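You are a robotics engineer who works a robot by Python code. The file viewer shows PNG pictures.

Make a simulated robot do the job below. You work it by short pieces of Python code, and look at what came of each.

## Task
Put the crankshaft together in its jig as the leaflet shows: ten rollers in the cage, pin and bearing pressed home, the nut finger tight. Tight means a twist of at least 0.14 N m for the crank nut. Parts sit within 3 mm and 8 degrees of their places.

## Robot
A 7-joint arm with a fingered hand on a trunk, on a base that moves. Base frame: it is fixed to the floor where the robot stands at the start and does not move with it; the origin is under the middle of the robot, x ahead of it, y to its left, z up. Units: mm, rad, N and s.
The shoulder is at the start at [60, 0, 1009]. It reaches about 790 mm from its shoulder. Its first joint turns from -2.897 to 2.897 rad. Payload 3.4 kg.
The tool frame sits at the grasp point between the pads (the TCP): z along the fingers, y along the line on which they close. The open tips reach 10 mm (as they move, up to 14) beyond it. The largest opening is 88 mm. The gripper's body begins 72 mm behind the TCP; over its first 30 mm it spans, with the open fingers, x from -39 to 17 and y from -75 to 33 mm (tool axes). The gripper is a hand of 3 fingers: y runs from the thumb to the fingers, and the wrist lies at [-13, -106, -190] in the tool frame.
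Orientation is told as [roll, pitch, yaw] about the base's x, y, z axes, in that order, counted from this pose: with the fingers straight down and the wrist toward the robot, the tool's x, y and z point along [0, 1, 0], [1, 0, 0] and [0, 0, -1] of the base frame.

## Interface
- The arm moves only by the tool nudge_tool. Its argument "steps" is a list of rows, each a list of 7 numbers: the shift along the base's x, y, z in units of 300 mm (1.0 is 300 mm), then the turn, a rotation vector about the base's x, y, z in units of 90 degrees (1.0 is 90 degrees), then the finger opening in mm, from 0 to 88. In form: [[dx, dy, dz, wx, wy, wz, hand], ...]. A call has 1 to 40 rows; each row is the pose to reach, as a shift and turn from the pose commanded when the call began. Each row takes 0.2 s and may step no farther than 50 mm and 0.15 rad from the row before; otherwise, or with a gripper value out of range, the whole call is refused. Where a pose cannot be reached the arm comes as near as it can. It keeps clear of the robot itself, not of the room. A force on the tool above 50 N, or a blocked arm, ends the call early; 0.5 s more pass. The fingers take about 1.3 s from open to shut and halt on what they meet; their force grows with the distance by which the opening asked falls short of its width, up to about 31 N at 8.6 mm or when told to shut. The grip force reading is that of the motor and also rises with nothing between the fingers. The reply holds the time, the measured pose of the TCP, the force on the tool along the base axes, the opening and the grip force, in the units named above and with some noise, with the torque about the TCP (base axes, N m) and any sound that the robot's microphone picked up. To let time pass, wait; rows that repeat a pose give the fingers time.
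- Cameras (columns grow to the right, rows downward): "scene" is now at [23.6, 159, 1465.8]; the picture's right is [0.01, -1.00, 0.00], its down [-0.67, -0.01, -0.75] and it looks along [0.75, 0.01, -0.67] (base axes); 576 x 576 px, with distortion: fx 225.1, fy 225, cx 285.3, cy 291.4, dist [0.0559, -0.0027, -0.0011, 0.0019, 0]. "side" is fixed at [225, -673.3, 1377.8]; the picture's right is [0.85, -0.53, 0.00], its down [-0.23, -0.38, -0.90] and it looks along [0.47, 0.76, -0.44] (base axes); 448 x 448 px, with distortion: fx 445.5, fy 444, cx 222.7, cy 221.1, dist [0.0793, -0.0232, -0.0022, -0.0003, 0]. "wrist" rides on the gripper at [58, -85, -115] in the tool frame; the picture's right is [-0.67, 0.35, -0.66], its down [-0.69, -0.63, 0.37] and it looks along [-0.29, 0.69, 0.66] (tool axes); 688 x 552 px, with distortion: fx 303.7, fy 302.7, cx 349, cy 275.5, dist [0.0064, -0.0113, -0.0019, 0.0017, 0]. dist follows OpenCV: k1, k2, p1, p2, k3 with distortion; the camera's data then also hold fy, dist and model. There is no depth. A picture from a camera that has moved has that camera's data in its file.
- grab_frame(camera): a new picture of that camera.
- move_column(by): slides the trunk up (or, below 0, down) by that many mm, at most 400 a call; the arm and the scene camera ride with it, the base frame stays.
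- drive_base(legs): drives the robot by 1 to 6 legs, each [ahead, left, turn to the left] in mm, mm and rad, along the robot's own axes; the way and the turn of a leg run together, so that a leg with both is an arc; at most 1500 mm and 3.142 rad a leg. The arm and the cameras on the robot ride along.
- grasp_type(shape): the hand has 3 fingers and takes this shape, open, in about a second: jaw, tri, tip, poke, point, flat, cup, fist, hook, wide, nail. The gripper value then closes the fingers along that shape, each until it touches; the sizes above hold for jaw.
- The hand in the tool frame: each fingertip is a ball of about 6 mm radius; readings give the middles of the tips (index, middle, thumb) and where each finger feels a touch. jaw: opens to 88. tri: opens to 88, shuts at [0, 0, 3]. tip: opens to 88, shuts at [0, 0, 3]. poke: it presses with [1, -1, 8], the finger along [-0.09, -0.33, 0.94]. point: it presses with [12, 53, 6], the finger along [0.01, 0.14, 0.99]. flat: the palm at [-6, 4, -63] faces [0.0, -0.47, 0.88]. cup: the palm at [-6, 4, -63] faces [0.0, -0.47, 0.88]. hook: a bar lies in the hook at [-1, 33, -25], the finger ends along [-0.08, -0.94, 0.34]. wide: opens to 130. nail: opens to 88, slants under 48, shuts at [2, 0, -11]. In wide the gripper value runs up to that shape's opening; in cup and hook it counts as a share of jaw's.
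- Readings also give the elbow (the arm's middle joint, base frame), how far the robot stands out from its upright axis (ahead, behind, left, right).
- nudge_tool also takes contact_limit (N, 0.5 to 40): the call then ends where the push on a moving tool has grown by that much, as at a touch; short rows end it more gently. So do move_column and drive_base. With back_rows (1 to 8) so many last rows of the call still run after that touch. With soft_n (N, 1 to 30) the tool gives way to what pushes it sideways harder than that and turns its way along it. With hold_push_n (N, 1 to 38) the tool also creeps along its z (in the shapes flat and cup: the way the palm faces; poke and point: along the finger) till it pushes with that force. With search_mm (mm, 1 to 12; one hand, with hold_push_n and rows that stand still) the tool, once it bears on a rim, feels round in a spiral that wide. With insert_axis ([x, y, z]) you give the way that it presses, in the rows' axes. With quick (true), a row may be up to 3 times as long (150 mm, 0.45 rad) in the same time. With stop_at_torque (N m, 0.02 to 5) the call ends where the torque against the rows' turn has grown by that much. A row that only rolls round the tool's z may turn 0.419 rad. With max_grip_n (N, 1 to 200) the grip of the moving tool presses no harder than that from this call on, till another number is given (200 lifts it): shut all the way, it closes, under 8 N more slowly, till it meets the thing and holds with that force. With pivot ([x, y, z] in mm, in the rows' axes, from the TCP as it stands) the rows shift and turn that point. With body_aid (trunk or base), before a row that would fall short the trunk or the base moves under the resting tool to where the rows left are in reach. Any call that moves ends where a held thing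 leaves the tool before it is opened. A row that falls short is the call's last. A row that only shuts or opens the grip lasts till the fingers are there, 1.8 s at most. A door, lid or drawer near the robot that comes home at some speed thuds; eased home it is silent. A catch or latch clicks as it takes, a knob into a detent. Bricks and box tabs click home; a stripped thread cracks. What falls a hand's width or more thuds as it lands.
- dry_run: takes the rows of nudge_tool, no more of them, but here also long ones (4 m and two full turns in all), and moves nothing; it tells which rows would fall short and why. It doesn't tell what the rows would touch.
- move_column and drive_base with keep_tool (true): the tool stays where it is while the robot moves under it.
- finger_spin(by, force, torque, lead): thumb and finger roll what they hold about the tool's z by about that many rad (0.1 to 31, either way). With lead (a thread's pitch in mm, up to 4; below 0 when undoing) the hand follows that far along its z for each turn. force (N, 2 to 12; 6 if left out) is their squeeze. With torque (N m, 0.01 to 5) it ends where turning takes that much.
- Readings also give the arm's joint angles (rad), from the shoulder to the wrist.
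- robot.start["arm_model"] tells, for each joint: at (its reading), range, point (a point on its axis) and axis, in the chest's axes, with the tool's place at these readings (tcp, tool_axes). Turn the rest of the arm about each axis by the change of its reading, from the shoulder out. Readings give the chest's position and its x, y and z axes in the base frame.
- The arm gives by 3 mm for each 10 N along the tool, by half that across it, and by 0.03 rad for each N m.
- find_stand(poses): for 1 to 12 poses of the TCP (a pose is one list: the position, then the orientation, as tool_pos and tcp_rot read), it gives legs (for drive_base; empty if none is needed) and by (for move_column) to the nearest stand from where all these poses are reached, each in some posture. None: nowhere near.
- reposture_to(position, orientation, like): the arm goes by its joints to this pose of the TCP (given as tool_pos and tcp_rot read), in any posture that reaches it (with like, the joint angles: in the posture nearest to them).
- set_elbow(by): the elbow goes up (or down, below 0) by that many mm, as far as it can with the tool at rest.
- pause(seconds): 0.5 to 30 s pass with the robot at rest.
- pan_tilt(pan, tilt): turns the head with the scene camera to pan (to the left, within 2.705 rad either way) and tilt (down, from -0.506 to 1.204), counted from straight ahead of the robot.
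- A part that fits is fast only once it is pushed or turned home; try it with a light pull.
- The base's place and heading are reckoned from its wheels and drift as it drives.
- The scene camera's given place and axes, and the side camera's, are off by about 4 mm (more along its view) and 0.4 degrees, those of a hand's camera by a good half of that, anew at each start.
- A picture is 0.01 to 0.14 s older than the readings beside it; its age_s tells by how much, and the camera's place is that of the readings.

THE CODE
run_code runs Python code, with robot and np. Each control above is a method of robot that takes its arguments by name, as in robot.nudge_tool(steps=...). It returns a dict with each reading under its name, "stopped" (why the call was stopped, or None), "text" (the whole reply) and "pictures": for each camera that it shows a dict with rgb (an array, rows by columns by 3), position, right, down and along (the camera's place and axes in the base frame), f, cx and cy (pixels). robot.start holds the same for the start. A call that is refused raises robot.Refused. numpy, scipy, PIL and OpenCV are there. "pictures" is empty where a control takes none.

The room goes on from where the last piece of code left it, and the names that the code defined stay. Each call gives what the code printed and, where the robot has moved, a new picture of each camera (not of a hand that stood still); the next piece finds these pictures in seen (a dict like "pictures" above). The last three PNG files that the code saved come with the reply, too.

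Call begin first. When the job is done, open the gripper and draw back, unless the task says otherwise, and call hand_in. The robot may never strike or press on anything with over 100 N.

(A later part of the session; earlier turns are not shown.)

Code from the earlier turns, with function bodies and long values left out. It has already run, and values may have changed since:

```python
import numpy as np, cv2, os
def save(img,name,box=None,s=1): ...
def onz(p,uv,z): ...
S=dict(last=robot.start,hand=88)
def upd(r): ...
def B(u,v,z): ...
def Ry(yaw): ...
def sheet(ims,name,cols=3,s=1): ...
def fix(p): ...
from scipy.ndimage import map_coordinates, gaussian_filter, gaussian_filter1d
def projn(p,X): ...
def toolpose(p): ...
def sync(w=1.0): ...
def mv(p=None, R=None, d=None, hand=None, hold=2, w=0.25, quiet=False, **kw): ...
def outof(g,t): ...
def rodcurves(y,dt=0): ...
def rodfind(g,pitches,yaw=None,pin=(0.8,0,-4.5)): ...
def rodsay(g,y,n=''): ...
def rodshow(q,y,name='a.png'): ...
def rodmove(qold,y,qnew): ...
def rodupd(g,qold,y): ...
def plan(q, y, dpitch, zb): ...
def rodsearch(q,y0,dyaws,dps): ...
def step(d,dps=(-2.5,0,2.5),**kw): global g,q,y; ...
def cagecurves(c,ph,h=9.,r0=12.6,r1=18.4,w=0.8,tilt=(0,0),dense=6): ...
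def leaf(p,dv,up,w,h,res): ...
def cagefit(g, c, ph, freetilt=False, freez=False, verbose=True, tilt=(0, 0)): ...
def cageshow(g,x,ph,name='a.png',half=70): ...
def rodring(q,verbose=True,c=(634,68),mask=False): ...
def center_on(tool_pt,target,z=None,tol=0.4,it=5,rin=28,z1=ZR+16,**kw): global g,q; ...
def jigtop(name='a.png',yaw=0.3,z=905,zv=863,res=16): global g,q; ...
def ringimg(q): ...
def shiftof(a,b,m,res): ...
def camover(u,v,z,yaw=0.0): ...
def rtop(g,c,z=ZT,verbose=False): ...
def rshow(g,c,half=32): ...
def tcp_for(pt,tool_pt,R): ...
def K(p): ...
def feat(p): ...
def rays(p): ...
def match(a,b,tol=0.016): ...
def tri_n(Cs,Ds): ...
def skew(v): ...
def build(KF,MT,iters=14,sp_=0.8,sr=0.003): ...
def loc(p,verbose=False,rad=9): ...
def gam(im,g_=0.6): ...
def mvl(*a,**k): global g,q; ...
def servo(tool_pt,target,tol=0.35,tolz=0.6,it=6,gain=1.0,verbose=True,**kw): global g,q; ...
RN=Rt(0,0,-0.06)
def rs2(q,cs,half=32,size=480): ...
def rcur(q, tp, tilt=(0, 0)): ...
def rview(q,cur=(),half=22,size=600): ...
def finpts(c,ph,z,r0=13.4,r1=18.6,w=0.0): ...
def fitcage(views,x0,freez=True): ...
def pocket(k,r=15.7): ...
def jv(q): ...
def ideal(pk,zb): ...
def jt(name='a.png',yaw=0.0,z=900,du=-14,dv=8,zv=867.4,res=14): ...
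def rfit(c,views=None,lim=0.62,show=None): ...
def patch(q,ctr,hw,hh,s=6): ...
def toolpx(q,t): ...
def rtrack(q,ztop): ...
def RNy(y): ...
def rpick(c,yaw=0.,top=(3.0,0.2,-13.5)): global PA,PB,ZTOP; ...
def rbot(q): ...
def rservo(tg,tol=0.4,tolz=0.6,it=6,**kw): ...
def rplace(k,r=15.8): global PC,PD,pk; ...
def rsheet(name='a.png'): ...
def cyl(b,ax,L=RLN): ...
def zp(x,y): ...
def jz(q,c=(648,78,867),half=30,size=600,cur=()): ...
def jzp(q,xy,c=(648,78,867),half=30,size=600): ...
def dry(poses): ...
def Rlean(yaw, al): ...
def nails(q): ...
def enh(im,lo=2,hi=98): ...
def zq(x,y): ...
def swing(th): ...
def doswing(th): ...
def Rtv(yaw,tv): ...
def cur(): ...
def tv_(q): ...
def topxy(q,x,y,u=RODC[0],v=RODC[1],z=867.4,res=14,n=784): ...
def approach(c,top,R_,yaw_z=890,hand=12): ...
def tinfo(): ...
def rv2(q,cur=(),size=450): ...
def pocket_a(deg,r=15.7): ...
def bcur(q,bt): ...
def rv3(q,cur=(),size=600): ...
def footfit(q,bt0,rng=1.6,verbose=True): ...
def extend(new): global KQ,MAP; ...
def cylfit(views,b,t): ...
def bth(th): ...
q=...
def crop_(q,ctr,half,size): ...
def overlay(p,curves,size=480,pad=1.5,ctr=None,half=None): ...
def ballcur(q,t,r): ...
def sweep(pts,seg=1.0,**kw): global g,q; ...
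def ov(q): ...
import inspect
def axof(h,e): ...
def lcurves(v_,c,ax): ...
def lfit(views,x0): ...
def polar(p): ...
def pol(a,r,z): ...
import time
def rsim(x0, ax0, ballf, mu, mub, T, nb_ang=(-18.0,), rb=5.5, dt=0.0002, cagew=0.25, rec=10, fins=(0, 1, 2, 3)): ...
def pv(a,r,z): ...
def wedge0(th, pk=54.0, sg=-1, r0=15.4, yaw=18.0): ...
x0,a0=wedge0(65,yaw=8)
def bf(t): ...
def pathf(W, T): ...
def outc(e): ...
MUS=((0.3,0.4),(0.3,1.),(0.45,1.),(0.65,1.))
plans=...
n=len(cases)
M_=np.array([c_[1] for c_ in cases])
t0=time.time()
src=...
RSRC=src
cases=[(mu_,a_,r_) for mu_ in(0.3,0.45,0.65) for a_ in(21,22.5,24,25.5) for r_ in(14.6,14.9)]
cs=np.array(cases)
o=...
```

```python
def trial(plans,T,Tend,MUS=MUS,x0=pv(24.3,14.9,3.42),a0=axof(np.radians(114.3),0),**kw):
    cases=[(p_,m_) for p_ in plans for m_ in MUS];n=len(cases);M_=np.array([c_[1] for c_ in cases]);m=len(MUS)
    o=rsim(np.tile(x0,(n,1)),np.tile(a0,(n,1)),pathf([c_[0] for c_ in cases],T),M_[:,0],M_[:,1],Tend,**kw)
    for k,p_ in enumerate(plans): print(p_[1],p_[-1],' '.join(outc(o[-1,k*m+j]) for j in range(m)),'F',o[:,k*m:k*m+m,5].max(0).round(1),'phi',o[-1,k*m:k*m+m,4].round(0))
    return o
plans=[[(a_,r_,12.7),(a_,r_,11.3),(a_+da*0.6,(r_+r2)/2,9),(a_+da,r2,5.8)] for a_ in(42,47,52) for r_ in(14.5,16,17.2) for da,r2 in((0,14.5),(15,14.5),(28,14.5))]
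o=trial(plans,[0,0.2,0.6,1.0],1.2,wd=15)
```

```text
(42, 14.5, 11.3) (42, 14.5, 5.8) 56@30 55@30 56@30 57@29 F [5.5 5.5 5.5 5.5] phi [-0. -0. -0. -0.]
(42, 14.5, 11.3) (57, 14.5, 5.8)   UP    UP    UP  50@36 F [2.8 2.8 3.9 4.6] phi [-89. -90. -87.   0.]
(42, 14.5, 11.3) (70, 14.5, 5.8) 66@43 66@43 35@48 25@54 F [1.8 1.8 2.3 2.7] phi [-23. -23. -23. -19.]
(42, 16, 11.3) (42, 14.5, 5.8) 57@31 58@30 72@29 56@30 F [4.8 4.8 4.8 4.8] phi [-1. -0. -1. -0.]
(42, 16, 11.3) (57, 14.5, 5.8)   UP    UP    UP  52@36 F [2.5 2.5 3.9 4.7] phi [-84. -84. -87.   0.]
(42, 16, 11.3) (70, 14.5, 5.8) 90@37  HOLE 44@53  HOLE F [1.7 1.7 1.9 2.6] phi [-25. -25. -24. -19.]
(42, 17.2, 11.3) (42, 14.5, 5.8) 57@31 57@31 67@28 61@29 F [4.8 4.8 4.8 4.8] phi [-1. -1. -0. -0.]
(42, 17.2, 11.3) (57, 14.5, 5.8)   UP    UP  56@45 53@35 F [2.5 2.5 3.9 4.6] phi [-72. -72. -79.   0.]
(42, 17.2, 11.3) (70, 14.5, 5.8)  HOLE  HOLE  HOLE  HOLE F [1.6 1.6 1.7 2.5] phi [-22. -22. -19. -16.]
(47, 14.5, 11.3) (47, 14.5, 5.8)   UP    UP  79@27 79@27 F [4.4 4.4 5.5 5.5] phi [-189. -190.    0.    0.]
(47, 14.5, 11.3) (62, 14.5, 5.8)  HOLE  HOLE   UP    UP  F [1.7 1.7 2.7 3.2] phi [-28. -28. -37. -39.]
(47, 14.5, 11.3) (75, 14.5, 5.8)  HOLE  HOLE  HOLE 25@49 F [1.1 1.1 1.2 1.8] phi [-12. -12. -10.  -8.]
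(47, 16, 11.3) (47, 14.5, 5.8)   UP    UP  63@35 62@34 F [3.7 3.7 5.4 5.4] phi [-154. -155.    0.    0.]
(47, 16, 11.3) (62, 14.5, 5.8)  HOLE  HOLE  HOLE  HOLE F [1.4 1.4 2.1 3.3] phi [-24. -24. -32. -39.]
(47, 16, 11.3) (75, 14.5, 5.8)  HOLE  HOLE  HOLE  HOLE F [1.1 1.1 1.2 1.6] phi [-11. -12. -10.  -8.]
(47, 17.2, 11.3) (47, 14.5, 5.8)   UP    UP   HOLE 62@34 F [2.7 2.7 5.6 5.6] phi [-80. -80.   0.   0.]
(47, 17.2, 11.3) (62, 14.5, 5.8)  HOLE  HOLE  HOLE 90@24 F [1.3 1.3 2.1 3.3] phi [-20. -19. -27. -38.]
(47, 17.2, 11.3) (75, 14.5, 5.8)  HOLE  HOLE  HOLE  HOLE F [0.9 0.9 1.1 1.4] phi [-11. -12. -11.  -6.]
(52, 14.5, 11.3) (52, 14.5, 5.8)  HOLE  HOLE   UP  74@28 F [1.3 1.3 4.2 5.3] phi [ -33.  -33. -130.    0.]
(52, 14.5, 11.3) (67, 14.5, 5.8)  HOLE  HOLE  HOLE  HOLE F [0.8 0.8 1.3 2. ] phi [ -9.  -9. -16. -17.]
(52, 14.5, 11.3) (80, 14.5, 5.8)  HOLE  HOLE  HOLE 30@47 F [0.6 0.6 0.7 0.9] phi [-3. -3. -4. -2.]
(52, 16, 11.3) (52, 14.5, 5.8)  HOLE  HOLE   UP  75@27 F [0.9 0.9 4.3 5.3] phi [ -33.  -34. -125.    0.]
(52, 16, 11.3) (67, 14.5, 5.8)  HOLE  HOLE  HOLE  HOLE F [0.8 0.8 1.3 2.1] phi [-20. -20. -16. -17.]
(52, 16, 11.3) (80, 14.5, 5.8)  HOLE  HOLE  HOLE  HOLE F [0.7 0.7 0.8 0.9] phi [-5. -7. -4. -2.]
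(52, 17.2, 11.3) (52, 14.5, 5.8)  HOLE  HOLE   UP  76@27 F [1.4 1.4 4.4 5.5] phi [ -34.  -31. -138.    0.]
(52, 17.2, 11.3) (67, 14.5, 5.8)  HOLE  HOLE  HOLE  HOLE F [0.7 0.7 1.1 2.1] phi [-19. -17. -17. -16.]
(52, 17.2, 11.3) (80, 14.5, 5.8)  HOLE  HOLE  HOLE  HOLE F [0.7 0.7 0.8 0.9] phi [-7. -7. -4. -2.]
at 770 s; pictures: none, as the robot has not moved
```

```python
import os;print(os.cpu_count(),len(os.sched_getaffinity(0)))
plans=[[(a_,r_,z0+1.4),(a_,r_,z0),(a_+da*0.6,r_+0.5,z0-1.8),(a_+da,r2,5.8)] for a_ in(36,42,48) for r_,z0 in((11.5,10.3),(12.7,10.9),(13.7,11.2)) for da,r2 in((15,13.5),(25,13.5),(38,14))]
o=trial(plans,[0,0.2,0.6,1.0],1.2,wd=15)
```

```text
2 2
(36, 11.5, 10.3) (51, 13.5, 5.8)   UP    UP  63@32 63@32 F [4.2 4.2 5.2 5.2] phi [-141. -131.   -0.    0.]
(36, 11.5, 10.3) (61, 13.5, 5.8)   UP    UP    UP    UP  F [3.2 3.2 3.8 4.1] phi [-61. -57. -43. -31.]
(36, 11.5, 10.3) (74, 14, 5.8) 33@46 58@44   UP    UP  F [2.  2.2 2.6 2.8] phi [-19. -23. -16.  -9.]
(36, 12.7, 10.9) (51, 13.5, 5.8)   UP    UP  63@32 63@32 F [4.3 4.3 5.2 5.3] phi [-163. -149.    0.    0.]
(36, 12.7, 10.9) (61, 13.5, 5.8)   UP    UP    UP    UP  F [3.2 3.2 3.8 4.2] phi [-47. -50. -42. -38.]
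(36, 12.7, 10.9) (74, 14, 5.8) 57@44 55@44 17@51   UP  F [2.  2.  2.5 2.8] phi [-19. -16. -10. -12.]
(36, 13.7, 11.2) (51, 13.5, 5.8)   UP    UP  60@33 60@33 F [4.4 4.4 5.4 5.4] phi [-170. -155.    0.    0.]
(36, 13.7, 11.2) (61, 13.5, 5.8) 34@46 34@46   UP  45@40 F [3.1 3.1 3.8 4.5] phi [-46. -42. -61.  -0.]
(36, 13.7, 11.2) (74, 14, 5.8) 43@44 38@45 32@53 36@53 F [1.9 1.9 2.4 2.8] phi [-17.  -8. -16. -17.]
(42, 11.5, 10.3) (57, 13.5, 5.8)   UP  26@50   UP  59@34 F [3.  3.  3.7 4.4] phi [-70. -64. -63.   0.]
(42, 11.5, 10.3) (67, 13.5, 5.8) 33@46 31@46   UP    UP  F [2.  2.  2.6 2.9] phi [-27. -27. -23. -21.]
(42, 11.5, 10.3) (80, 14, 5.8) 50@43 42@44   UP  14@50 F [1.4 1.4 1.6 1.7] phi [ -9. -11.  -7.  -2.]
(42, 12.7, 10.9) (57, 13.5, 5.8)   UP    UP    UP  55@35 F [3.  3.  3.7 4.5] phi [-69. -69. -81.   0.]
(42, 12.7, 10.9) (67, 13.5, 5.8) 36@45 35@45   UP    UP  F [1.9 1.9 2.5 3.2] phi [-25. -25. -27. -27.]
(42, 12.7, 10.9) (80, 14, 5.8) 49@44 52@44 22@51 18@50 F [1.3 1.3 1.5 1.7] phi [-7. -7. -6. -4.]
(42, 13.7, 11.2) (57, 13.5, 5.8) 31@46 34@46   UP  54@35 F [3.  3.  3.7 4.6] phi [-75. -75. -91.   0.]
(42, 13.7, 11.2) (67, 13.5, 5.8) 44@44 44@44  HOLE   UP  F [1.8 1.8 2.4 3.2] phi [-23. -23. -29. -29.]
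(42, 13.7, 11.2) (80, 14, 5.8) 52@43 52@43 34@51 24@51 F [1.2 1.2 1.5 1.7] phi [-6. -6. -7. -6.]
(48, 11.5, 10.3) (63, 13.5, 5.8) 36@47 40@45   UP    UP  F [1.8 1.8 2.4 3.2] phi [-21. -18. -34. -30.]
(48, 11.5, 10.3) (73, 13.5, 5.8) 49@43   UP  34@46   UP  F [1.2 1.2 1.7 2. ] phi [ -9. -15. -12. -10.]
(48, 11.5, 10.3) (86, 14, 5.8)  HOLE  HOLE  HOLE   UP  F [0.7 0.7 0.9 0.9] phi [0. 0. 0. 0.]
(48, 12.7, 10.9) (63, 13.5, 5.8) 42@44 41@45   UP    UP  F [1.6 1.6 2.3 3.4] phi [-24. -24. -36. -36.]
(48, 12.7, 10.9) (73, 13.5, 5.8) 42@44 36@45  HOLE 18@49 F [1.1 1.1 1.6 2. ] phi [ -9.  -9. -13. -12.]
(48, 12.7, 10.9) (86, 14, 5.8)  HOLE  HOLE  HOLE 27@50 F [0.7 0.7 0.7 0.7] phi [-1. -1.  0.  0.]
(48, 13.7, 11.2) (63, 13.5, 5.8)  HOLE  HOLE   UP    UP  F [1.3 1.3 2.3 3.5] phi [-23. -24. -33. -38.]
(48, 13.7, 11.2) (73, 13.5, 5.8) 51@48 50@48  HOLE 26@48 F [1.  1.  1.4 2. ] phi [-12. -12. -11. -12.]
(48, 13.7, 11.2) (86, 14, 5.8)  HOLE  HOLE  HOLE  HOLE F [0.7 0.7 0.7 0.7] phi [-0. -0.  0.  0.]
at 770 s; pictures: none, as the robot has not moved
```

```python
src=RSRC.replace("wd=30)","wd=15,ch=0.9,wc=1.25,wr=19.25,kb=1e6)").replace("h=RLN/2;ch=0.9;","h=RLN/2;").replace("((19.25,2.45),(20.5,3.7))","((wr,3.7-wc),(wr+wc,3.7))").replace("[r-19.25,((r-19.25)-(z-2.45))*0.7071,3.7-z]","[r-wr,((r-wr)-(z-3.7+wc))*0.7071,3.7-z]").replace("np.where(kind==2,1e6,","np.where(kind==2,kb,")
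RSRC2=src;exec(src)
rg=np.random.default_rng(1)
def robust(plans,T,Tend,N=12,x0=pv(24.3,14.9,3.42),a0=axof(np.radians(114.3),0),sig=0.5,**kw):
    n=len(plans)*N;rg=np.random.default_rng(2);mu=np.tile(np.linspace(0.22,0.8,N),len(plans));mb=np.maximum(mu,np.tile(rg.uniform(0.3,1.2,N),len(plans)));E=np.tile(rg.normal(0,sig,(N,3)),(len(plans),1))
    f=pathf([p_ for p_ in plans for i in range(N)],T);o=rsim(np.tile(x0,(n,1)),np.tile(a0,(n,1)),lambda t:f(t)+E,mu,mb,Tend,**kw)
    for k,p_ in enumerate(plans): print(k,' '.join(outc(o[-1,k*N+j]) for j in range(N)),'F %.1f'%o[:,k*N:k*N+N,5].max())
    return o
plans=[[(36,11.5,12.5),(36,11.5,10.8),(51,12,9),(63,13,6.4)],[(38,11.5,12.5),(38,11.5,10.8),(56,12,9),(68,13,6.4)],[(32,11.5,12.5),(32,11.5,10.8),(54,12,9.8),(66,13,6.4)],[(36,10.3,12),(36,10.3,10),(52,11,8.5),(66,12.5,6.4)]]
t0=time.time()
for kw in (dict(),dict(wc=0.3),dict(ch=0.3,x0=pv(24.3,14.55,3.42)),dict(kb=2.2e6)):
    print(kw);o=robust(plans,[0,0.2,0.6,1.0],1.2,rb=6.1,**kw)
print(time.time()-t0)
```

```text
{}
0   UP    UP    UP    UP  34@46 21@58 51@39 48@39   UP  42@40 50@39 50@38 F 4.3
1 28@48   UP    UP  33@46 34@46   UP  24@48   UP    UP  38@42 36@42 39@41 F 3.8
2   UP  15@51 15@51 31@46 35@50   UP    UP    UP    UP  35@43 50@41 50@41 F 4.4
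3 40@63   UP  21@51   UP  28@47 63@39 57@37 51@39   UP  51@39 53@39 54@38 F 3.9
{'wc': 0.3}
0   UP    UP    UP    UP    UP    UP  44@39 43@39   UP  44@39 43@40 45@39 F 4.4
1 33@46 39@45 33@46   UP  37@47   UP    UP    UP    UP  37@42 34@43 38@41 F 3.8
2 36@46 13@52 14@51   UP  36@48   UP    UP  14@51   UP  48@42 37@43 38@42 F 4.6
3   UP    UP    UP    UP    UP  58@41 51@38 48@39   UP  53@39 49@39 52@38 F 4.0
{'ch': 0.3, 'x0': array([13.26,  5.99,  3.42])}
0 65@43 42@44 23@48   UP  22@48 19@57 44@39 43@39   UP   HOLE 43@40 50@38 F 4.5
1 62@44 41@44 44@44 41@44 34@47 15@50   UP    UP    UP   HOLE 34@43 39@41 F 3.9
2 64@43   UP    UP  50@44 34@48   UP    UP  34@43   UP   HOLE 33@43 47@41 F 4.6
3   UP    UP    UP    UP  34@45 64@39 23@48 42@40   UP   HOLE 49@39 52@38 F 4.0
{'kb': 2200000.0}
0 37@45   UP  17@50   UP  21@49 29@60 44@38 44@38   UP  42@39 45@38 46@38 F 8.8
1   UP  35@45   UP    UP  37@45   UP    UP    UP    UP  36@42 35@42 38@41 F 7.7
2 17@50   UP  14@51   UP  26@49 17@57   UP    UP    UP  37@42 43@41 42@41 F 9.1
3 13@52 14@55 20@55 20@56   UP  65@37 53@36 15@51   UP  47@39 51@38 53@37 F 7.6
81.41716694831848
at 770 s; pictures: none, as the robot has not moved
```

```python
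rg=np.random.default_rng(2);rg.uniform(0.3,1.2,12);print(rg.normal(0,0.5,(12,3))[9], o[:,9,:4].round(1).tolist())
print({k:S['last'][k] for k in S['last'] if k not in('text','pictures')})
mv((700,0,1000),RN)
r=upd(robot.reposture_to(position=list(S['last']['tool_pos']),orientation=list(S['last']['tcp_rot']),like=[0.13,0.1,0.25,1.9,0.18,0.5,-0.37]));print(r['text'][:900]);sync()
```

```text
[-0.21  0.12  0.9 ] [[90.0, 24.3, 14.9, 3.4], [90.0, 24.3, 14.7, 3.4], [88.2, 24.8, 14.5, 3.4], [81.9, 26.5, 14.4, 3.7], [74.9, 28.4, 14.3, 4.0], [67.5, 30.7, 14.2, 4.2], [60.3, 33.0, 14.1, 4.4], [52.9, 35.5, 14.0, 4.5], [44.9, 38.2, 14.0, 4.5], [42.1, 39.2, 14.0, 4.5], [42.1, 39.2, 14.0, 4.5], [42.1, 39.2, 14.0, 4.5]]
{'stopped': None, 'clock': 769.6, 'tool_pos': [692.3, 174.3, 900.2], 'tcp_rot': [-0.001, -0.058, 0.227], 'ft_force': [0.4, 0.0, 0.0], 'mean force': [0.22, 0.3, -0.57], 'ft_torque': [0.02, 0.03, -0.02], 'finger_gap': 0.3, 'grip_force': 0.0, 'shape': 'poke', 'fingertips': [[2.0, 0.7, 2.0], [-8.3, -3.2, -39.0], [5.4, -2.9, -33.6]], 'joint angles': [-1.061, 0.347, -1.035, 2.07, -2.288, -0.257, 2.539], 'elbow': [314.0, 111.6, 1244.3], "joints allow a turn about the tool's z of": [0.349, -2.967], 'trunk travel left (down, up)': [-480.0, 110.0], 'robot x, y, heading': [198.4, 5.4, 0.224], 'stands out': [553.0, 267.0, 274.0, 268.0], 'chest position': [198.9, 6.0, 1006.8], 'chest axes': [[0.9745, 0.2242, 0.0004], [-0.2242, 0.9745, -0.0007], [-0.0006, 0.0006, 1.0]], 'head pan, tilt': [0.009, 0.73]}
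at [ 699.76    1.92 1001.94] cmd [ 700.01    0.37 1000.32] t 770.7 gap 0.3 grip 0.1 tips [[2.0, 0.7, 2.0], [-8.3, -3.2, -39.0], [5.4, -2.9, -33.6]] touch None F [-0.2, -0.35, 0.65] T [0.0, -0.02, -0.01] stop None
clock: 774.3
tool_pos: [681.9, 156.7, 1000.3]
tcp_rot: [0.004, -0.061, 0.226]
ft_force: [-0.8, -0.7, 0.1]
ft_torque: [-0.04, -0.01, 0.0]
finger_gap: 0.3
grip_force: 0.1
shape: poke
fingertips: [[2.0, 0.7, 2.0], [-8.3, -3.2, -39.0], [5.4, -2.9, -33.6]]
joint angles: [0.248, -0.026, 0.319, 1.977, -0.084, 0.483, 0.138]
elbow: [280.2, 29.1, 1269.2]
trunk travel left (down, up): [-480.0, 110.0]
robot x, y, heading: [198.4, 5.4, 0.224]
stands out: [539.0, 267.0, 274.0, 268.0]
chest position: [199.0, 5.9, 1006.2]
chest axes: [[0.9745, 0.2242, 0.0004], [-0.2242, 0.9745, -0.0006], [-0.0005, 0.0005, 1.0]]
head pan, tilt: [0.009, 0.73]
at 774 s; pictures: scene, wrist, side
```

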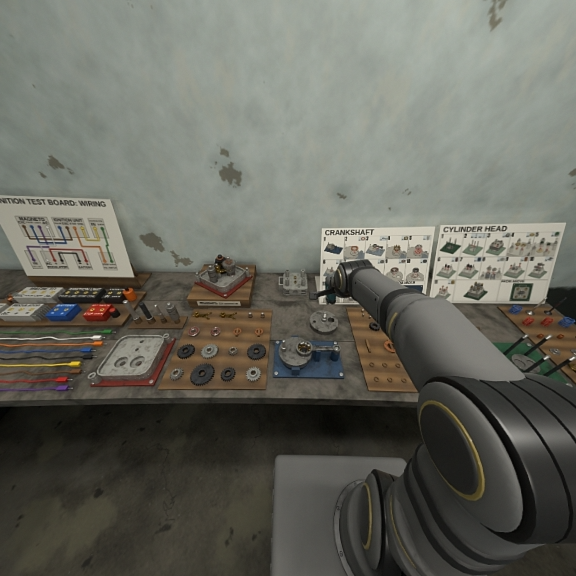

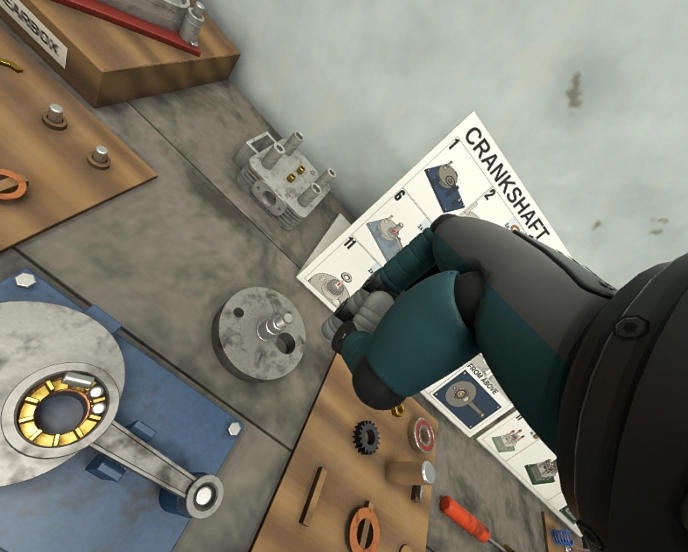

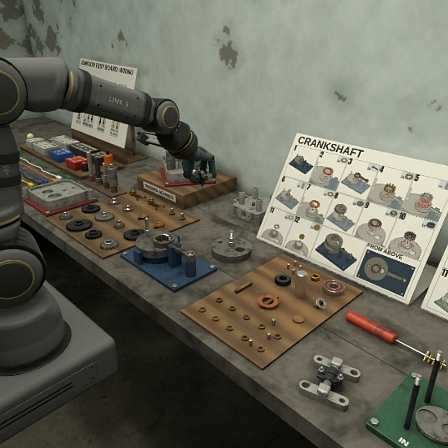

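```python
ims=[];TH={}
for shp,op in(('tip',88),('tip',66),('tip',44),('nail',66),('wide',130),('wide',105)):
    if S['last']['shape']!=shp: upd(robot.grasp_type(shape=shp))
    S['hand']=op;g=mv(hand=op,hold=3,quiet=True);tp=np.array(S['last']['fingertips']);print(shp,op,tp.tolist());TH[shp,op]=g
    ims.append(gam(overlay(g,[ballcur(g,tp[2],6)],size=500,half=55,ctr=toolpx(g,tp[2])),0.7))
sheet(ims,'a.png',cols=3)
save(TH['tip',88]['rgb'],'b.png',s=1.5)
```

```text
tip 88 [[0.1, 49.2, 2.0], [-8.3, -3.2, -39.0], [0.3, -50.5, 1.7]]
tip 66 [[-0.4, 38.7, 2.5], [-8.3, -3.2, -39.0], [-0.7, -39.3, 2.2]]
tip 44 [[0.1, 27.3, 3.0], [-8.3, -3.2, -39.0], [-0.6, -29.3, 1.7]]
nail 66 [[0.4, 38.7, 0.4], [-8.3, -3.2, -39.0], [-0.4, -39.1, -0.5]]
wide 130 [[5.2, 70.3, -11.4], [-9.0, 71.9, -10.7], [0.1, -70.6, -13.4]]
wide 105 [[4.9, 57.8, -2.0], [-8.6, 59.5, -1.4], [0.6, -57.5, -2.6]]
at 786 s; pictures: scene, wrist, side, a.png, b.png
```

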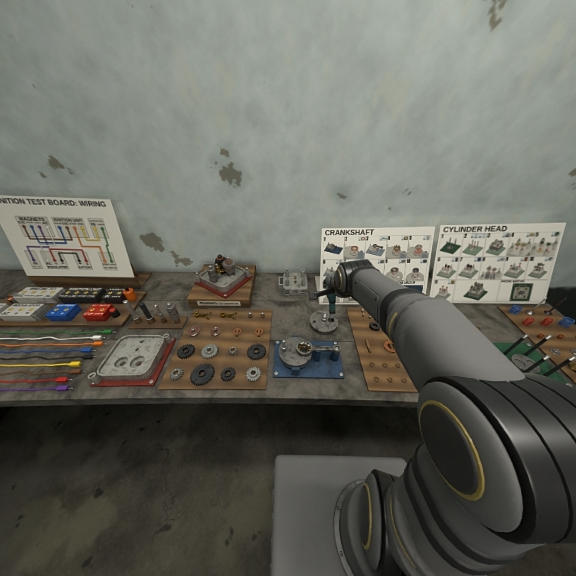

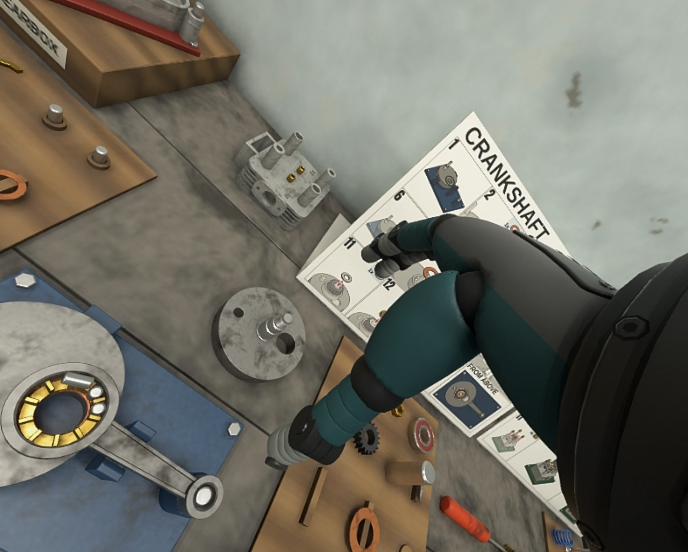

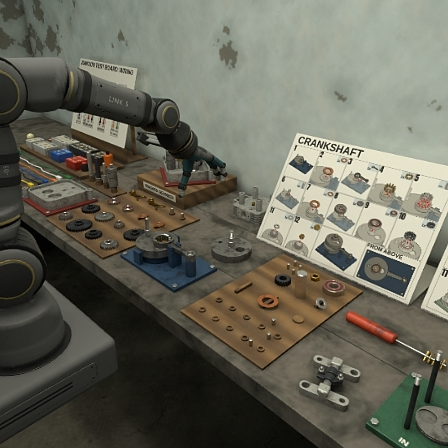

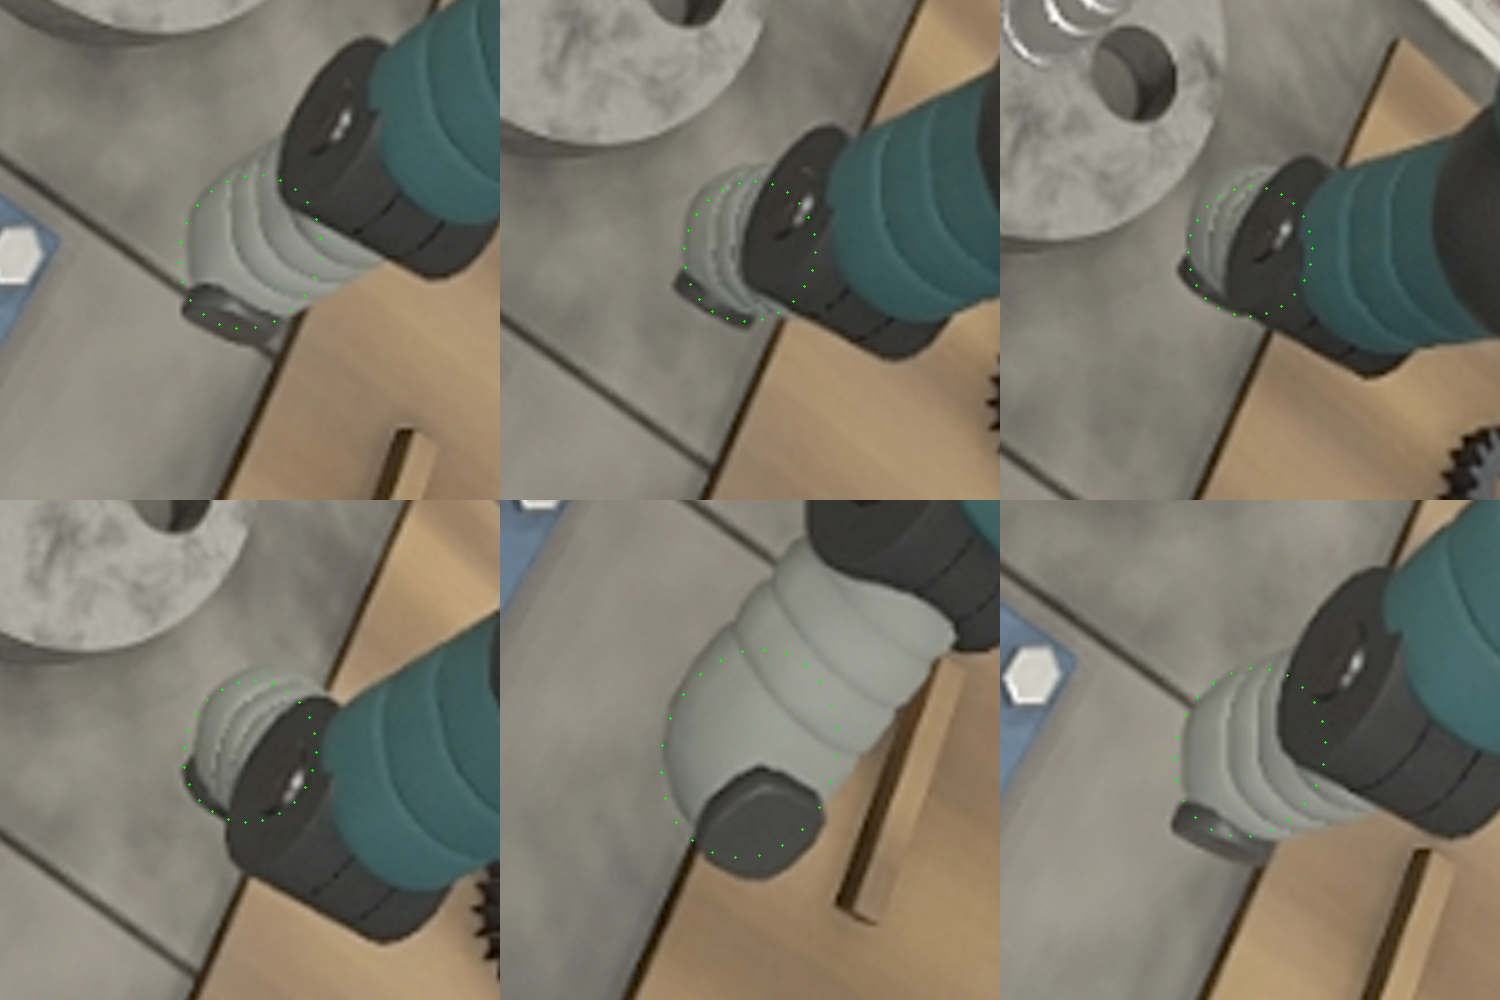

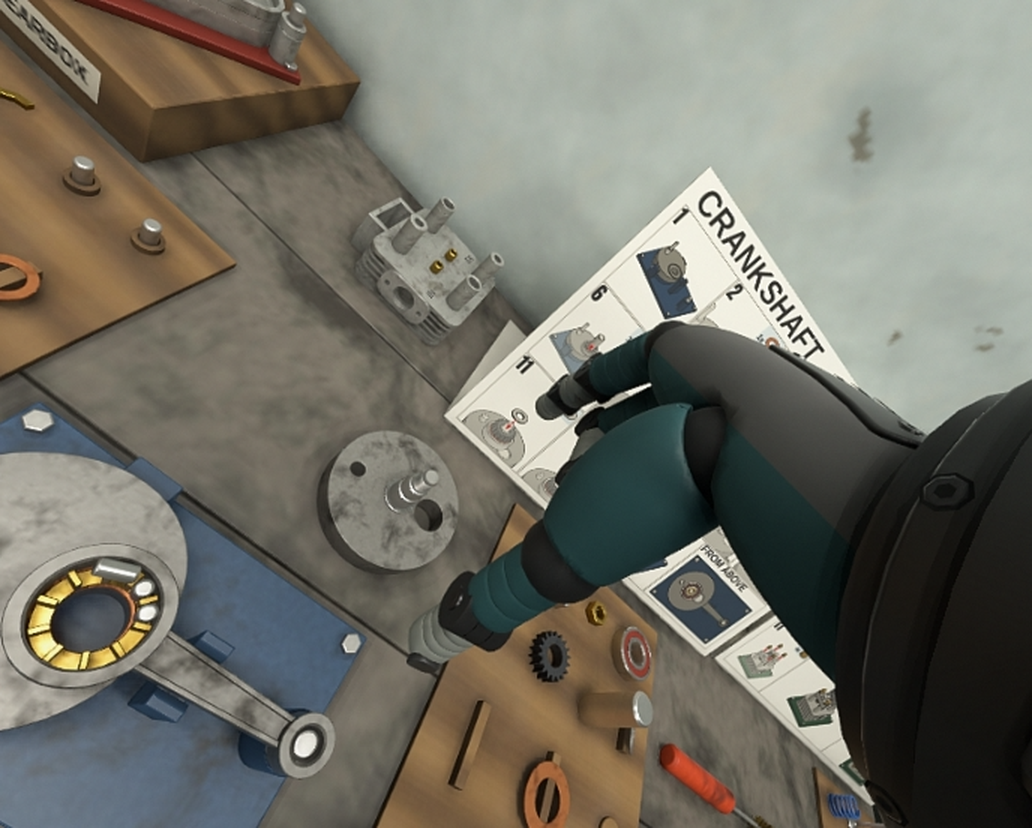

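```python
src=RSRC2.replace("v*=1-(3 if t>0.06 else 600)*dt;","tch=tch|(np.abs(Fb).sum(1)>0);v*=(1-np.where(tch,3,600)*dt)[:,None];").replace("w*=1-(wd if t>0.06 else 1500)*dt","w*=(1-np.where(tch,wd,1500)*dt)[:,None]").replace("out=[];","out=[];tch=np.zeros(n,bool);")
RSRC3=src;exec(src)
RES=[]
def batch(n,seed,lo=(26,9.5,105,22),hi=(44,13.5,150,48),**kw):
    rg=np.random.default_rng(seed);Pm=rg.uniform(lo,hi,(n,4));mu=rg.uniform(0.2,0.8,n);mb=np.maximum(mu,rg.uniform(0.3,1.3,n));am=rg.uniform(23.8,25.8,n)
    rm=kw.pop('rm',14.9);off=rm-Pm[:,1]*np.cos(np.radians(Pm[:,0]-am));z0=3.42+np.sqrt(9.5**2-off**2);p0=pv(Pm[:,0],Pm[:,1],z0)
    d=pv(Pm[:,2],1,-np.tan(np.radians(Pm[:,3])));L=(z0-6.3)/np.tan(np.radians(Pm[:,3]));Lm=np.minimum(L,11)
    o=rsim(pv(am,rm,3.42),pv(am+90,1,0.),lambda t:p0+d*(np.clip((t-0.08)/0.95,-0.03,1)*Lm)[:,None],mu,mb,1.2,rb=6.1,**kw)
    R_=np.c_[Pm,mu,mb,o[-1,:,:5],o[:,:,5].max(0),np.full(n,len(RES))];RES.append(R_);return R_
t0=time.time()
batch(260,1,kb=1.8e6);batch(200,2,kb=1.8e6,ch=0.5,wr=19.45);batch(200,3,kb=1.8e6,wc=0.4,wr=19.55);print(time.time()-t0)
def report(A):
    hole=A[:,8]<12.5;up=~hole&(A[:,6]<12);w1=~hole&~up&(A[:,7]>37)
    print('all',len(A),'hole %.2f up %.2f w1 %.2f'%(hole.mean(),up.mean(),w1.mean()))
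    for c_,nm in enumerate(['a0','r0','head','slope','mu']):
        e=np.quantile(A[:,c_],np.linspace(0,1,6))
        print(nm,' | '.join('%.1f: h%.2f u%.2f F%.1f'%((a+b)/2,hole[m].mean(),up[m].mean(),A[m,11].mean()) for a,b in zip(e[:-1],e[1:]) for m in [(A[:,c_]>=a)&(A[:,c_]<=b)]))
report(np.concatenate(RES))
for R_ in RES: print((R_[:,8]<12.5).mean())
```

```text
232.3526701927185
all 660 hole 0.10 up 0.31 w1 0.52
a0 27.9: h0.03 u0.23 F5.6 | 31.5: h0.08 u0.29 F5.1 | 35.0: h0.07 u0.35 F4.7 | 38.6: h0.13 u0.41 F4.2 | 42.2: h0.21 u0.29 F3.8
r0 9.9: h0.10 u0.20 F4.6 | 10.6: h0.19 u0.20 F4.3 | 11.4: h0.08 u0.31 F4.8 | 12.3: h0.08 u0.39 F4.8 | 13.1: h0.06 u0.46 F5.0
head 109.6: h0.08 u0.47 F5.4 | 118.2: h0.08 u0.43 F5.1 | 127.3: h0.15 u0.40 F4.7 | 136.6: h0.11 u0.23 F4.4 | 145.4: h0.10 u0.02 F3.8
slope 24.6: h0.31 u0.16 F3.3 | 29.7: h0.17 u0.28 F3.9 | 35.0: h0.02 u0.39 F4.7 | 40.4: h0.02 u0.39 F5.4 | 45.6: h0.00 u0.34 F6.1
mu 0.3: h0.04 u0.37 F3.1 | 0.4: h0.13 u0.37 F4.0 | 0.5: h0.08 u0.47 F5.2 | 0.6: h0.10 u0.23 F5.6 | 0.7: h0.17 u0.11 F5.6
0.1
0.165
0.045
at 786 s; pictures: none, as the robot has not moved
```

```python
lo=(28,11.5,112,31);hi=(40,13.8,135,44)
n0=len(RES)
batch(220,4,lo,hi,kb=1.8e6);batch(170,5,lo,hi,kb=1.8e6,ch=0.5,wr=19.45);batch(170,6,lo,hi,kb=1.8e6,wc=0.4,wr=19.55)
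A=np.concatenate(RES[n0:]);report(A)
print(A[A[:,8]<12.5].round(1))
```

```text
all 560 hole 0.00 up 0.74 w1 0.26
a0 29.2: h0.00 u0.70 F6.6 | 31.7: h0.00 u0.79 F6.2 | 34.3: h0.00 u0.69 F5.6 | 36.6: h0.01 u0.84 F5.4 | 38.8: h0.01 u0.66 F4.6
r0 11.7: h0.01 u0.59 F5.2 | 12.2: h0.00 u0.68 F5.4 | 12.7: h0.00 u0.79 F5.6 | 13.1: h0.00 u0.81 F6.0 | 13.6: h0.01 u0.80 F6.1
head 114.5: h0.00 u0.92 F6.0 | 119.0: h0.00 u0.79 F5.9 | 123.5: h0.01 u0.70 F5.5 | 128.3: h0.00 u0.72 F5.7 | 132.9: h0.01 u0.54 F5.2
slope 32.3: h0.01 u0.76 F4.7 | 34.8: h0.00 u0.84 F5.3 | 37.3: h0.01 u0.69 F5.6 | 40.0: h0.00 u0.71 F6.1 | 42.7: h0.00 u0.68 F6.7
mu 0.3: h0.02 u0.59 F3.7 | 0.4: h0.00 u0.76 F5.0 | 0.5: h0.00 u0.90 F5.9 | 0.6: h0.00 u0.85 F6.7 | 0.7: h0.00 u0.58 F7.1
[[ 39.   11.9 133.1  31.1   0.3   1.3  28.1  63.6   5.6 -12.  -24.1   3.    3. ]
 [ 36.6  13.4 121.2  38.2   0.3   0.4  41.7 -30.    4.2 -12.  -44.4   4.    4. ]]
at 786 s; pictures: none, as the robot has not moved
```

```python
def ens(W,n,seed,sig=0.45,**kw):
    rg=np.random.default_rng(seed);mu=rg.uniform(0.2,0.8,n);mb=np.maximum(mu,rg.uniform(0.3,1.3,n));am=rg.uniform(23.8,25.8,n);E=rg.normal(0,sig,(n,3))
    W=np.array(W,float);P_=pv(W[:,0],W[:,1],W[:,2]);T=np.r_[0,np.cumsum(np.linalg.norm(np.diff(P_,axis=0),axis=1))];T=T/T[-1]*1.1
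    f=pathf([W]*n,T);o=rsim(pv(am,14.9,3.42),pv(am+90,1,0.),lambda t:f(t)+E,mu,mb,1.25,rb=6.1,**kw);e=o[-1]
    hole=e[:,2]<12.5;up=~hole&(e[:,0]<12);print(W[1:].tolist(),kw,'hole',hole.sum(),'up',up.sum(),'of',n,'rest',[outc(x) for x in e[~hole&~up]][:14],'F %.1f'%o[:,:,5].max(0).mean());return o
for W in ([(26,12.6,13.8),(34,12.7,12.5),(59,14.5,8.2),(71,14.3,6.4)],[(26,12.6,13.8),(34,12.7,12.5),(56,14.3,8.2),(66,14.3,6.4)],[(26,13.2,13.8),(34,13.3,12.5),(58,15,8.5),(68,14.4,6.4)]):
    for kw in (dict(),dict(ch=0.5,wr=19.45),dict(wc=0.4,wr=19.55)): o=ens(W,50,7,kb=1.8e6,**kw)
```

```text
[[34.0, 12.7, 12.5], [59.0, 14.5, 8.2], [71.0, 14.3, 6.4]] {'kb': 1800000.0} hole 0 up 37 of 50 rest ['16@52', '34@44', '23@50', '24@52', '50@44', '32@46', '49@44', '36@45', '15@52', '26@48', '55@44', '34@45', '29@47'] F 5.6
[[34.0, 12.7, 12.5], [59.0, 14.5, 8.2], [71.0, 14.3, 6.4]] {'kb': 1800000.0, 'ch': 0.5, 'wr': 19.45} hole 0 up 38 of 50 rest ['33@45', '24@50', '49@44', '46@44', '43@44', '46@44', '32@45', '44@44', '48@44', '31@45', '50@44', '28@47'] F 5.5
[[34.0, 12.7, 12.5], [59.0, 14.5, 8.2], [71.0, 14.3, 6.4]] {'kb': 1800000.0, 'wc': 0.4, 'wr': 19.55} hole 0 up 44 of 50 rest ['31@44', '30@45', '39@45', '28@45', '54@44', '29@45'] F 5.7
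[[34.0, 12.7, 12.5], [56.0, 14.3, 8.2], [66.0, 14.3, 6.4]] {'kb': 1800000.0} hole 0 up 38 of 50 rest ['14@56', '28@45', '16@56', '43@41', '49@41', '38@45', '43@42', '15@52', '46@44', '40@42', '30@44', '31@44'] F 6.2
[[34.0, 12.7, 12.5], [56.0, 14.3, 8.2], [66.0, 14.3, 6.4]] {'kb': 1800000.0, 'ch': 0.5, 'wr': 19.45} hole 0 up 39 of 50 rest ['27@45', '18@57', '39@41', '48@41', '37@45', '13@51', '37@42', '51@43', '37@42', '31@43', '29@44'] F 6.2
[[34.0, 12.7, 12.5], [56.0, 14.3, 8.2], [66.0, 14.3, 6.4]] {'kb': 1800000.0, 'wc': 0.4, 'wr': 19.55} hole 0 up 43 of 50 rest ['29@44', '35@42', '34@43', '33@43', '33@42', '30@44', '29@44'] F 6.4
[[34.0, 13.3, 12.5], [58.0, 15.0, 8.5], [68.0, 14.4, 6.4]] {'kb': 1800000.0} hole 0 up 38 of 50 rest ['35@43', '31@53', '28@51', '37@44', '37@45', '36@44', '50@44', '35@44', '26@45', '39@45', '27@51', '26@46'] F 5.8
[[34.0, 13.3, 12.5], [58.0, 15.0, 8.5], [68.0, 14.4, 6.4]] {'kb': 1800000.0, 'ch': 0.5, 'wr': 19.45} hole 0 up 39 of 50 rest ['34@44', '45@43', '37@45', '46@44', '33@44', '53@43', '32@44', '15@52', '27@45', '63@43', '26@45'] F 5.9
[[34.0, 13.3, 12.5], [58.0, 15.0, 8.5], [68.0, 14.4, 6.4]] {'kb': 1800000.0, 'wc': 0.4, 'wr': 19.55} hole 0 up 40 of 50 rest ['34@44', '33@44', '49@44', '30@44', '62@43', '31@44', '19@52', '27@45', '39@45', '26@46'] F 6.0
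at 786 s; pictures: none, as the robot has not moved
```

```python
upd(robot.grasp_type(shape='tip'));S['hand']=88;mvl((700,40,930),Ry(0),hand=88)
tp=np.array(S['last']['fingertips']);print(tp.tolist(),q['sig'])
def tray(q,px,x=0.3):
    t0,tR=toolpose(q);X=onz(q,px,700.);o_=tR.T@(q['position']-t0);d=tR.T@(X-q['position']);return o_+d*(x-o_[0])/d[0]
C_=toolpx(q,tp[2]);print(C_)
im=gam(overlay(q,[ballcur(q,tp[2],6)],size=1000,half=50,ctr=C_),0.7);save(im,'a.png')
s_=robot.grab_frame(camera='side')['pictures']['side'];a=projn(fix(s_) if 0 else s_,B(*outof(q,tp[2])));print(a)
save(s_['rgb'],'b.png',box=(a[0]-30,a[1]-50,a[0]+50,a[1]+30),s=10)
```

```text
[[-0.4, 50.2, 2.1], [-8.2, -3.3, -38.8], [-1.1, -49.7, 0.5]] 0.05522150227991611
[290.94 427.17]
[175.73 215.45]
at 790 s; pictures: scene, wrist, side, a.png, b.png
```

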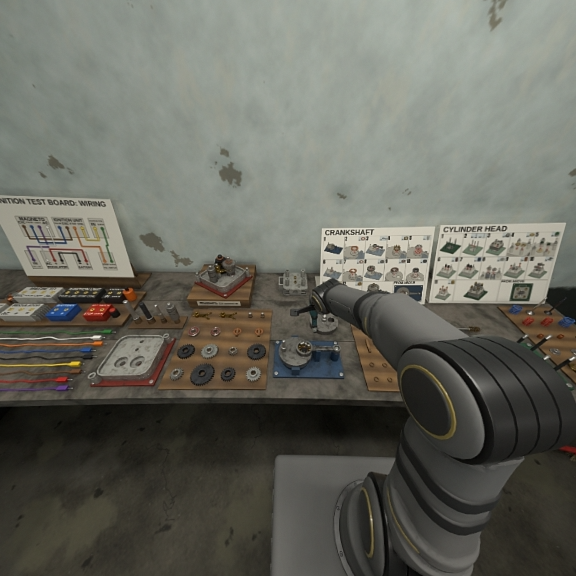

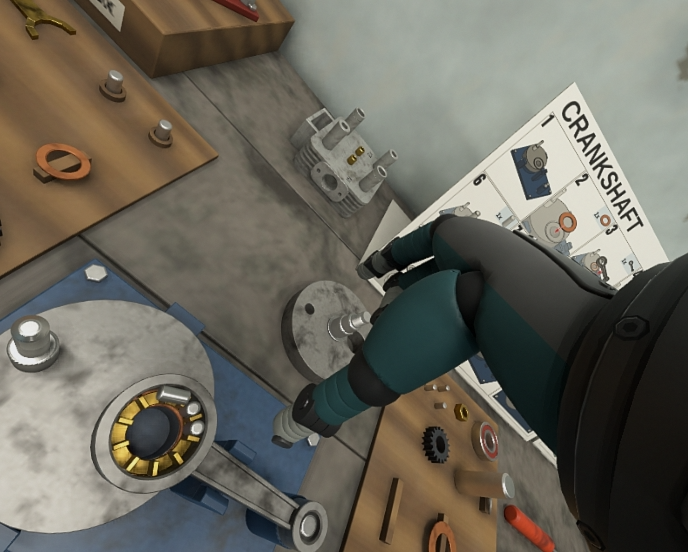

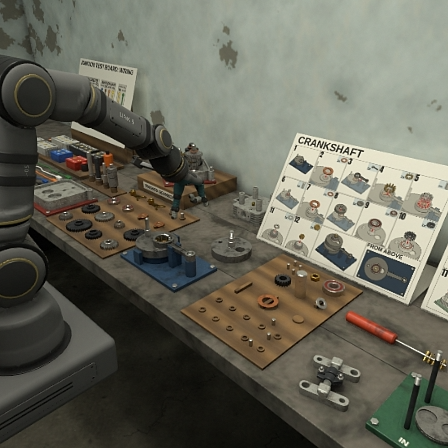

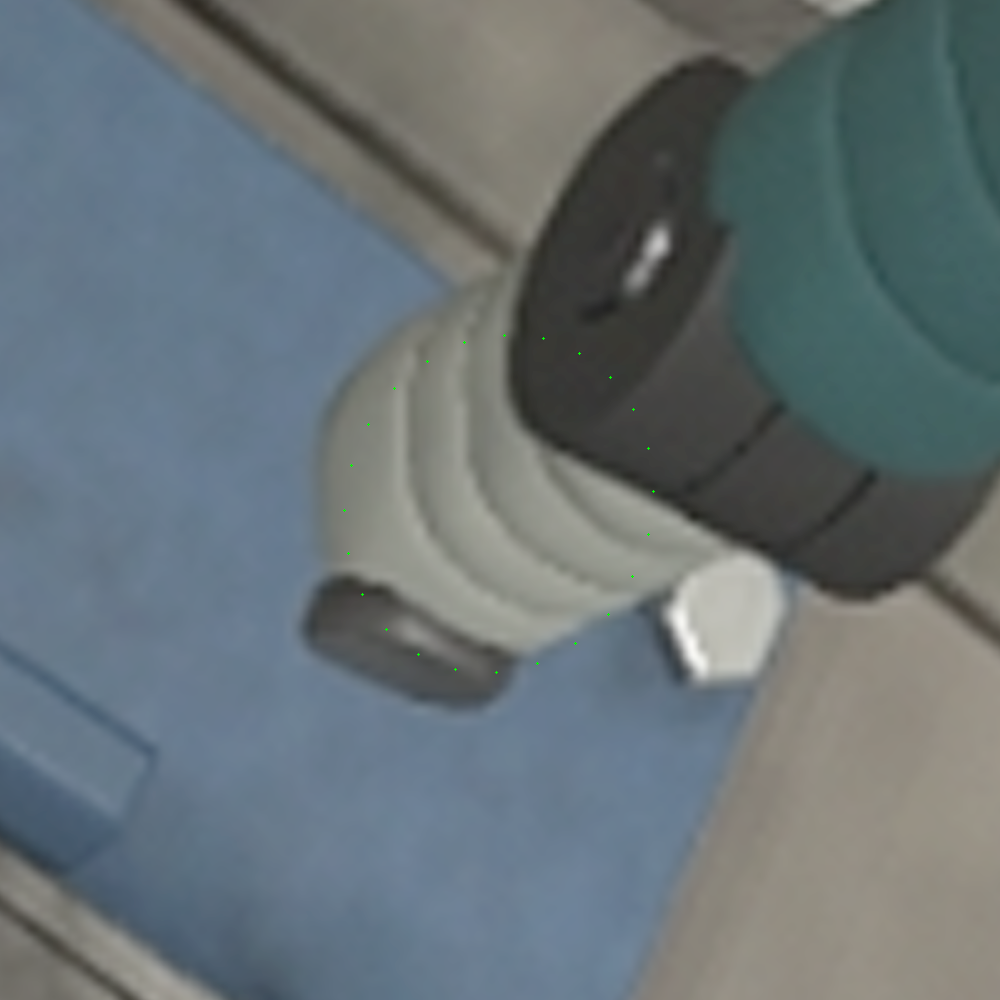

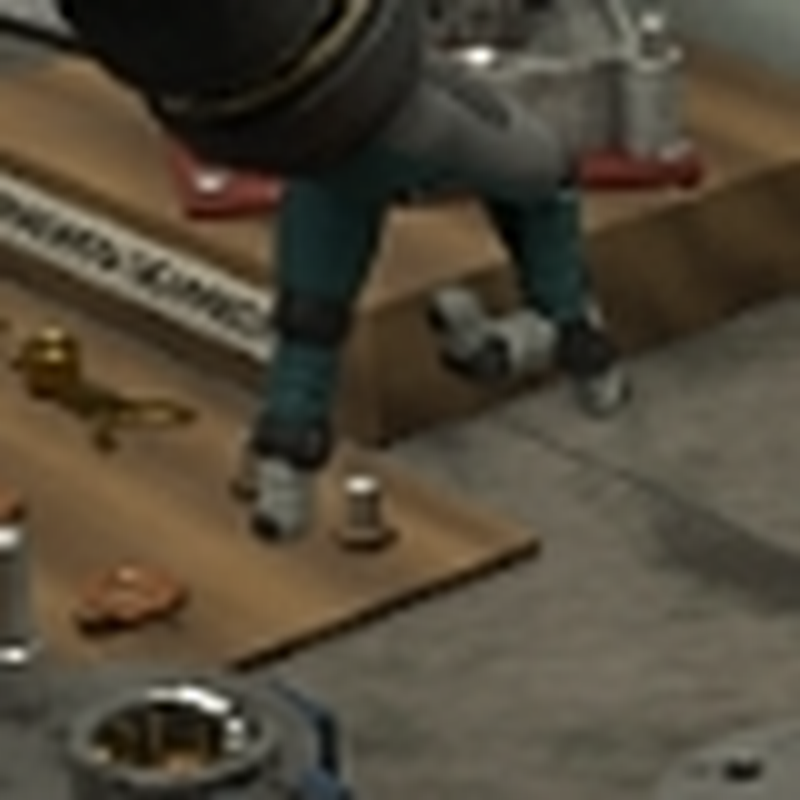

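```python
def trayz(q,px,z):
    t0,tR=toolpose(q);X=onz(q,px,700.);o_=tR.T@(q['position']-t0);d=tR.T@(X-q['position']);return o_+d*(z-o_[2])/d[2]
zp=lambda xy:C_+(np.array(xy)-500)/10
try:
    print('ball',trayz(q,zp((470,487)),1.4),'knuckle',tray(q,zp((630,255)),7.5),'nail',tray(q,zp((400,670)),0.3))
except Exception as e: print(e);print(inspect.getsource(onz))
def ballfit(q,t0,r=6.1,arc=(100,215),rng=2.5):
    im=np.log(gaussian_filter(q['rgb'].astype(float),(0.6,0.6,0))+12);best=None
    def sc(x):
        t=np.array([x[0],x[1],t0[2]]);tp_,tR=toolpose(q);c=tp_+tR@t;d=c-q['position'];d/=np.linalg.norm(d);e1=q['right']-d*(d@q['right']);e1/=np.linalg.norm(e1);e2=np.cross(d,e1)
        th=-np.radians(np.linspace(*arc,30))[:,None];dirs=np.cos(th)*e1+np.sin(th)*e2
        a=projn(q,c+(r-0.25)*dirs);b=projn(q,c+(r+0.25)*dirs)
        dd=np.stack([map_coordinates(im[...,k],a.T[::-1],order=1)-map_coordinates(im[...,k],b.T[::-1],order=1) for k in range(3)],1);return np.sqrt(np.linalg.norm(dd,axis=1)+0.01).mean()
    gr=np.arange(-rng,rng+.01,0.15);Sx=np.array([[sc((t0[0]+a,t0[1]+b)) for b in gr] for a in gr]);i,j=np.unravel_index(Sx.argmax(),Sx.shape)
    return np.array([t0[0]+gr[i],t0[1]+gr[j],t0[2]])
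IB=ballfit(q,(0.3,-50.3,1.4),arc=(120,215),rng=1.5);print(IB)
save(gam(overlay(q,[ballcur(q,IB,6.1)],size=800,half=40,ctr=C_),0.7),'a.png')
```

```text
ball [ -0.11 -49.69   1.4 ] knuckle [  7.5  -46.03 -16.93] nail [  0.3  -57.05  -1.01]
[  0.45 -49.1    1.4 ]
at 790 s; pictures: a.png
```

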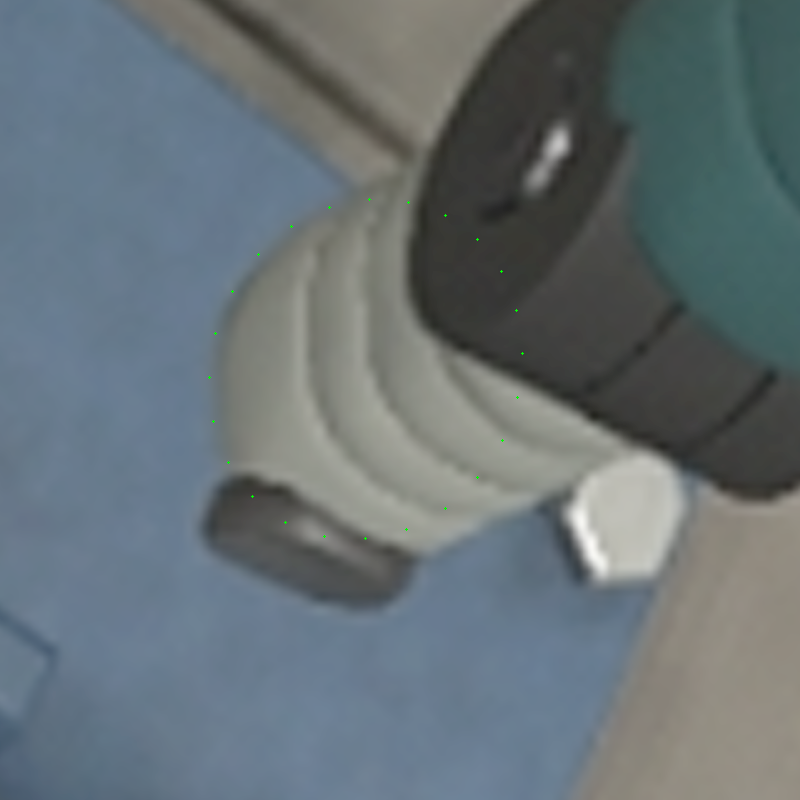

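```python
IB=np.array([0.1,-49.45,1.4]);ZF=863.68
A0=pol(22.7,12.8,ZF+14.6);dirn=np.array([np.cos(np.radians(114)),np.sin(np.radians(114)),-0.62]);A1=A0-dirn*5
mvl(tcp_for(A1+[0,0,15],IB,Ry(0)),Ry(0))
servo(IB,A1+[0,0,4],tol=1,tolz=1,it=1)
servo(IB,A1,tol=0.4,tolz=0.6,it=6,gain=0.9)
print(ballfit(q,IB,r=6.3,arc=(120,215),rng=1.5))
sweep([A0],seg=1.3);print(polar(outof(q,IB))-[0,0,ZF])
def pv_(name='a.png'): save(jz(q,c=(643,76,868),half=50,size=900,cur=[ballcur(q,IB,6.3)]),name)
pv_()
```

```text
err [ -0.23  -0.22 -11.72] sig 0.05
  err [0.31 0.23 0.83] sig 0.05
  err [ 0.31  0.23 -3.17] sig 0.05
  err [ 0.76 -0.57  0.27] sig 0.05
  err [-0.96  0.38 -0.27] sig 0.05
  err [ 0.42  0.72 -0.11] sig 0.05
  err [-0.19 -0.65 -0.44] sig 0.05
  err [ 0.08 -0.26 -0.2 ] sig 0.05
[ -0.5 -49.3   1.4]
  t 813.0 gap 77.7 grip 0.1 tips [-0.4 50.2  2.1] [ -1.1 -49.7   0.5] touch None F [0.39, -0.17, -0.2] 
  ball at [648.07  73.18 878.1 ]
[20.43 13.53 14.42]
at 813 s; pictures: scene, wrist, side, a.png
```

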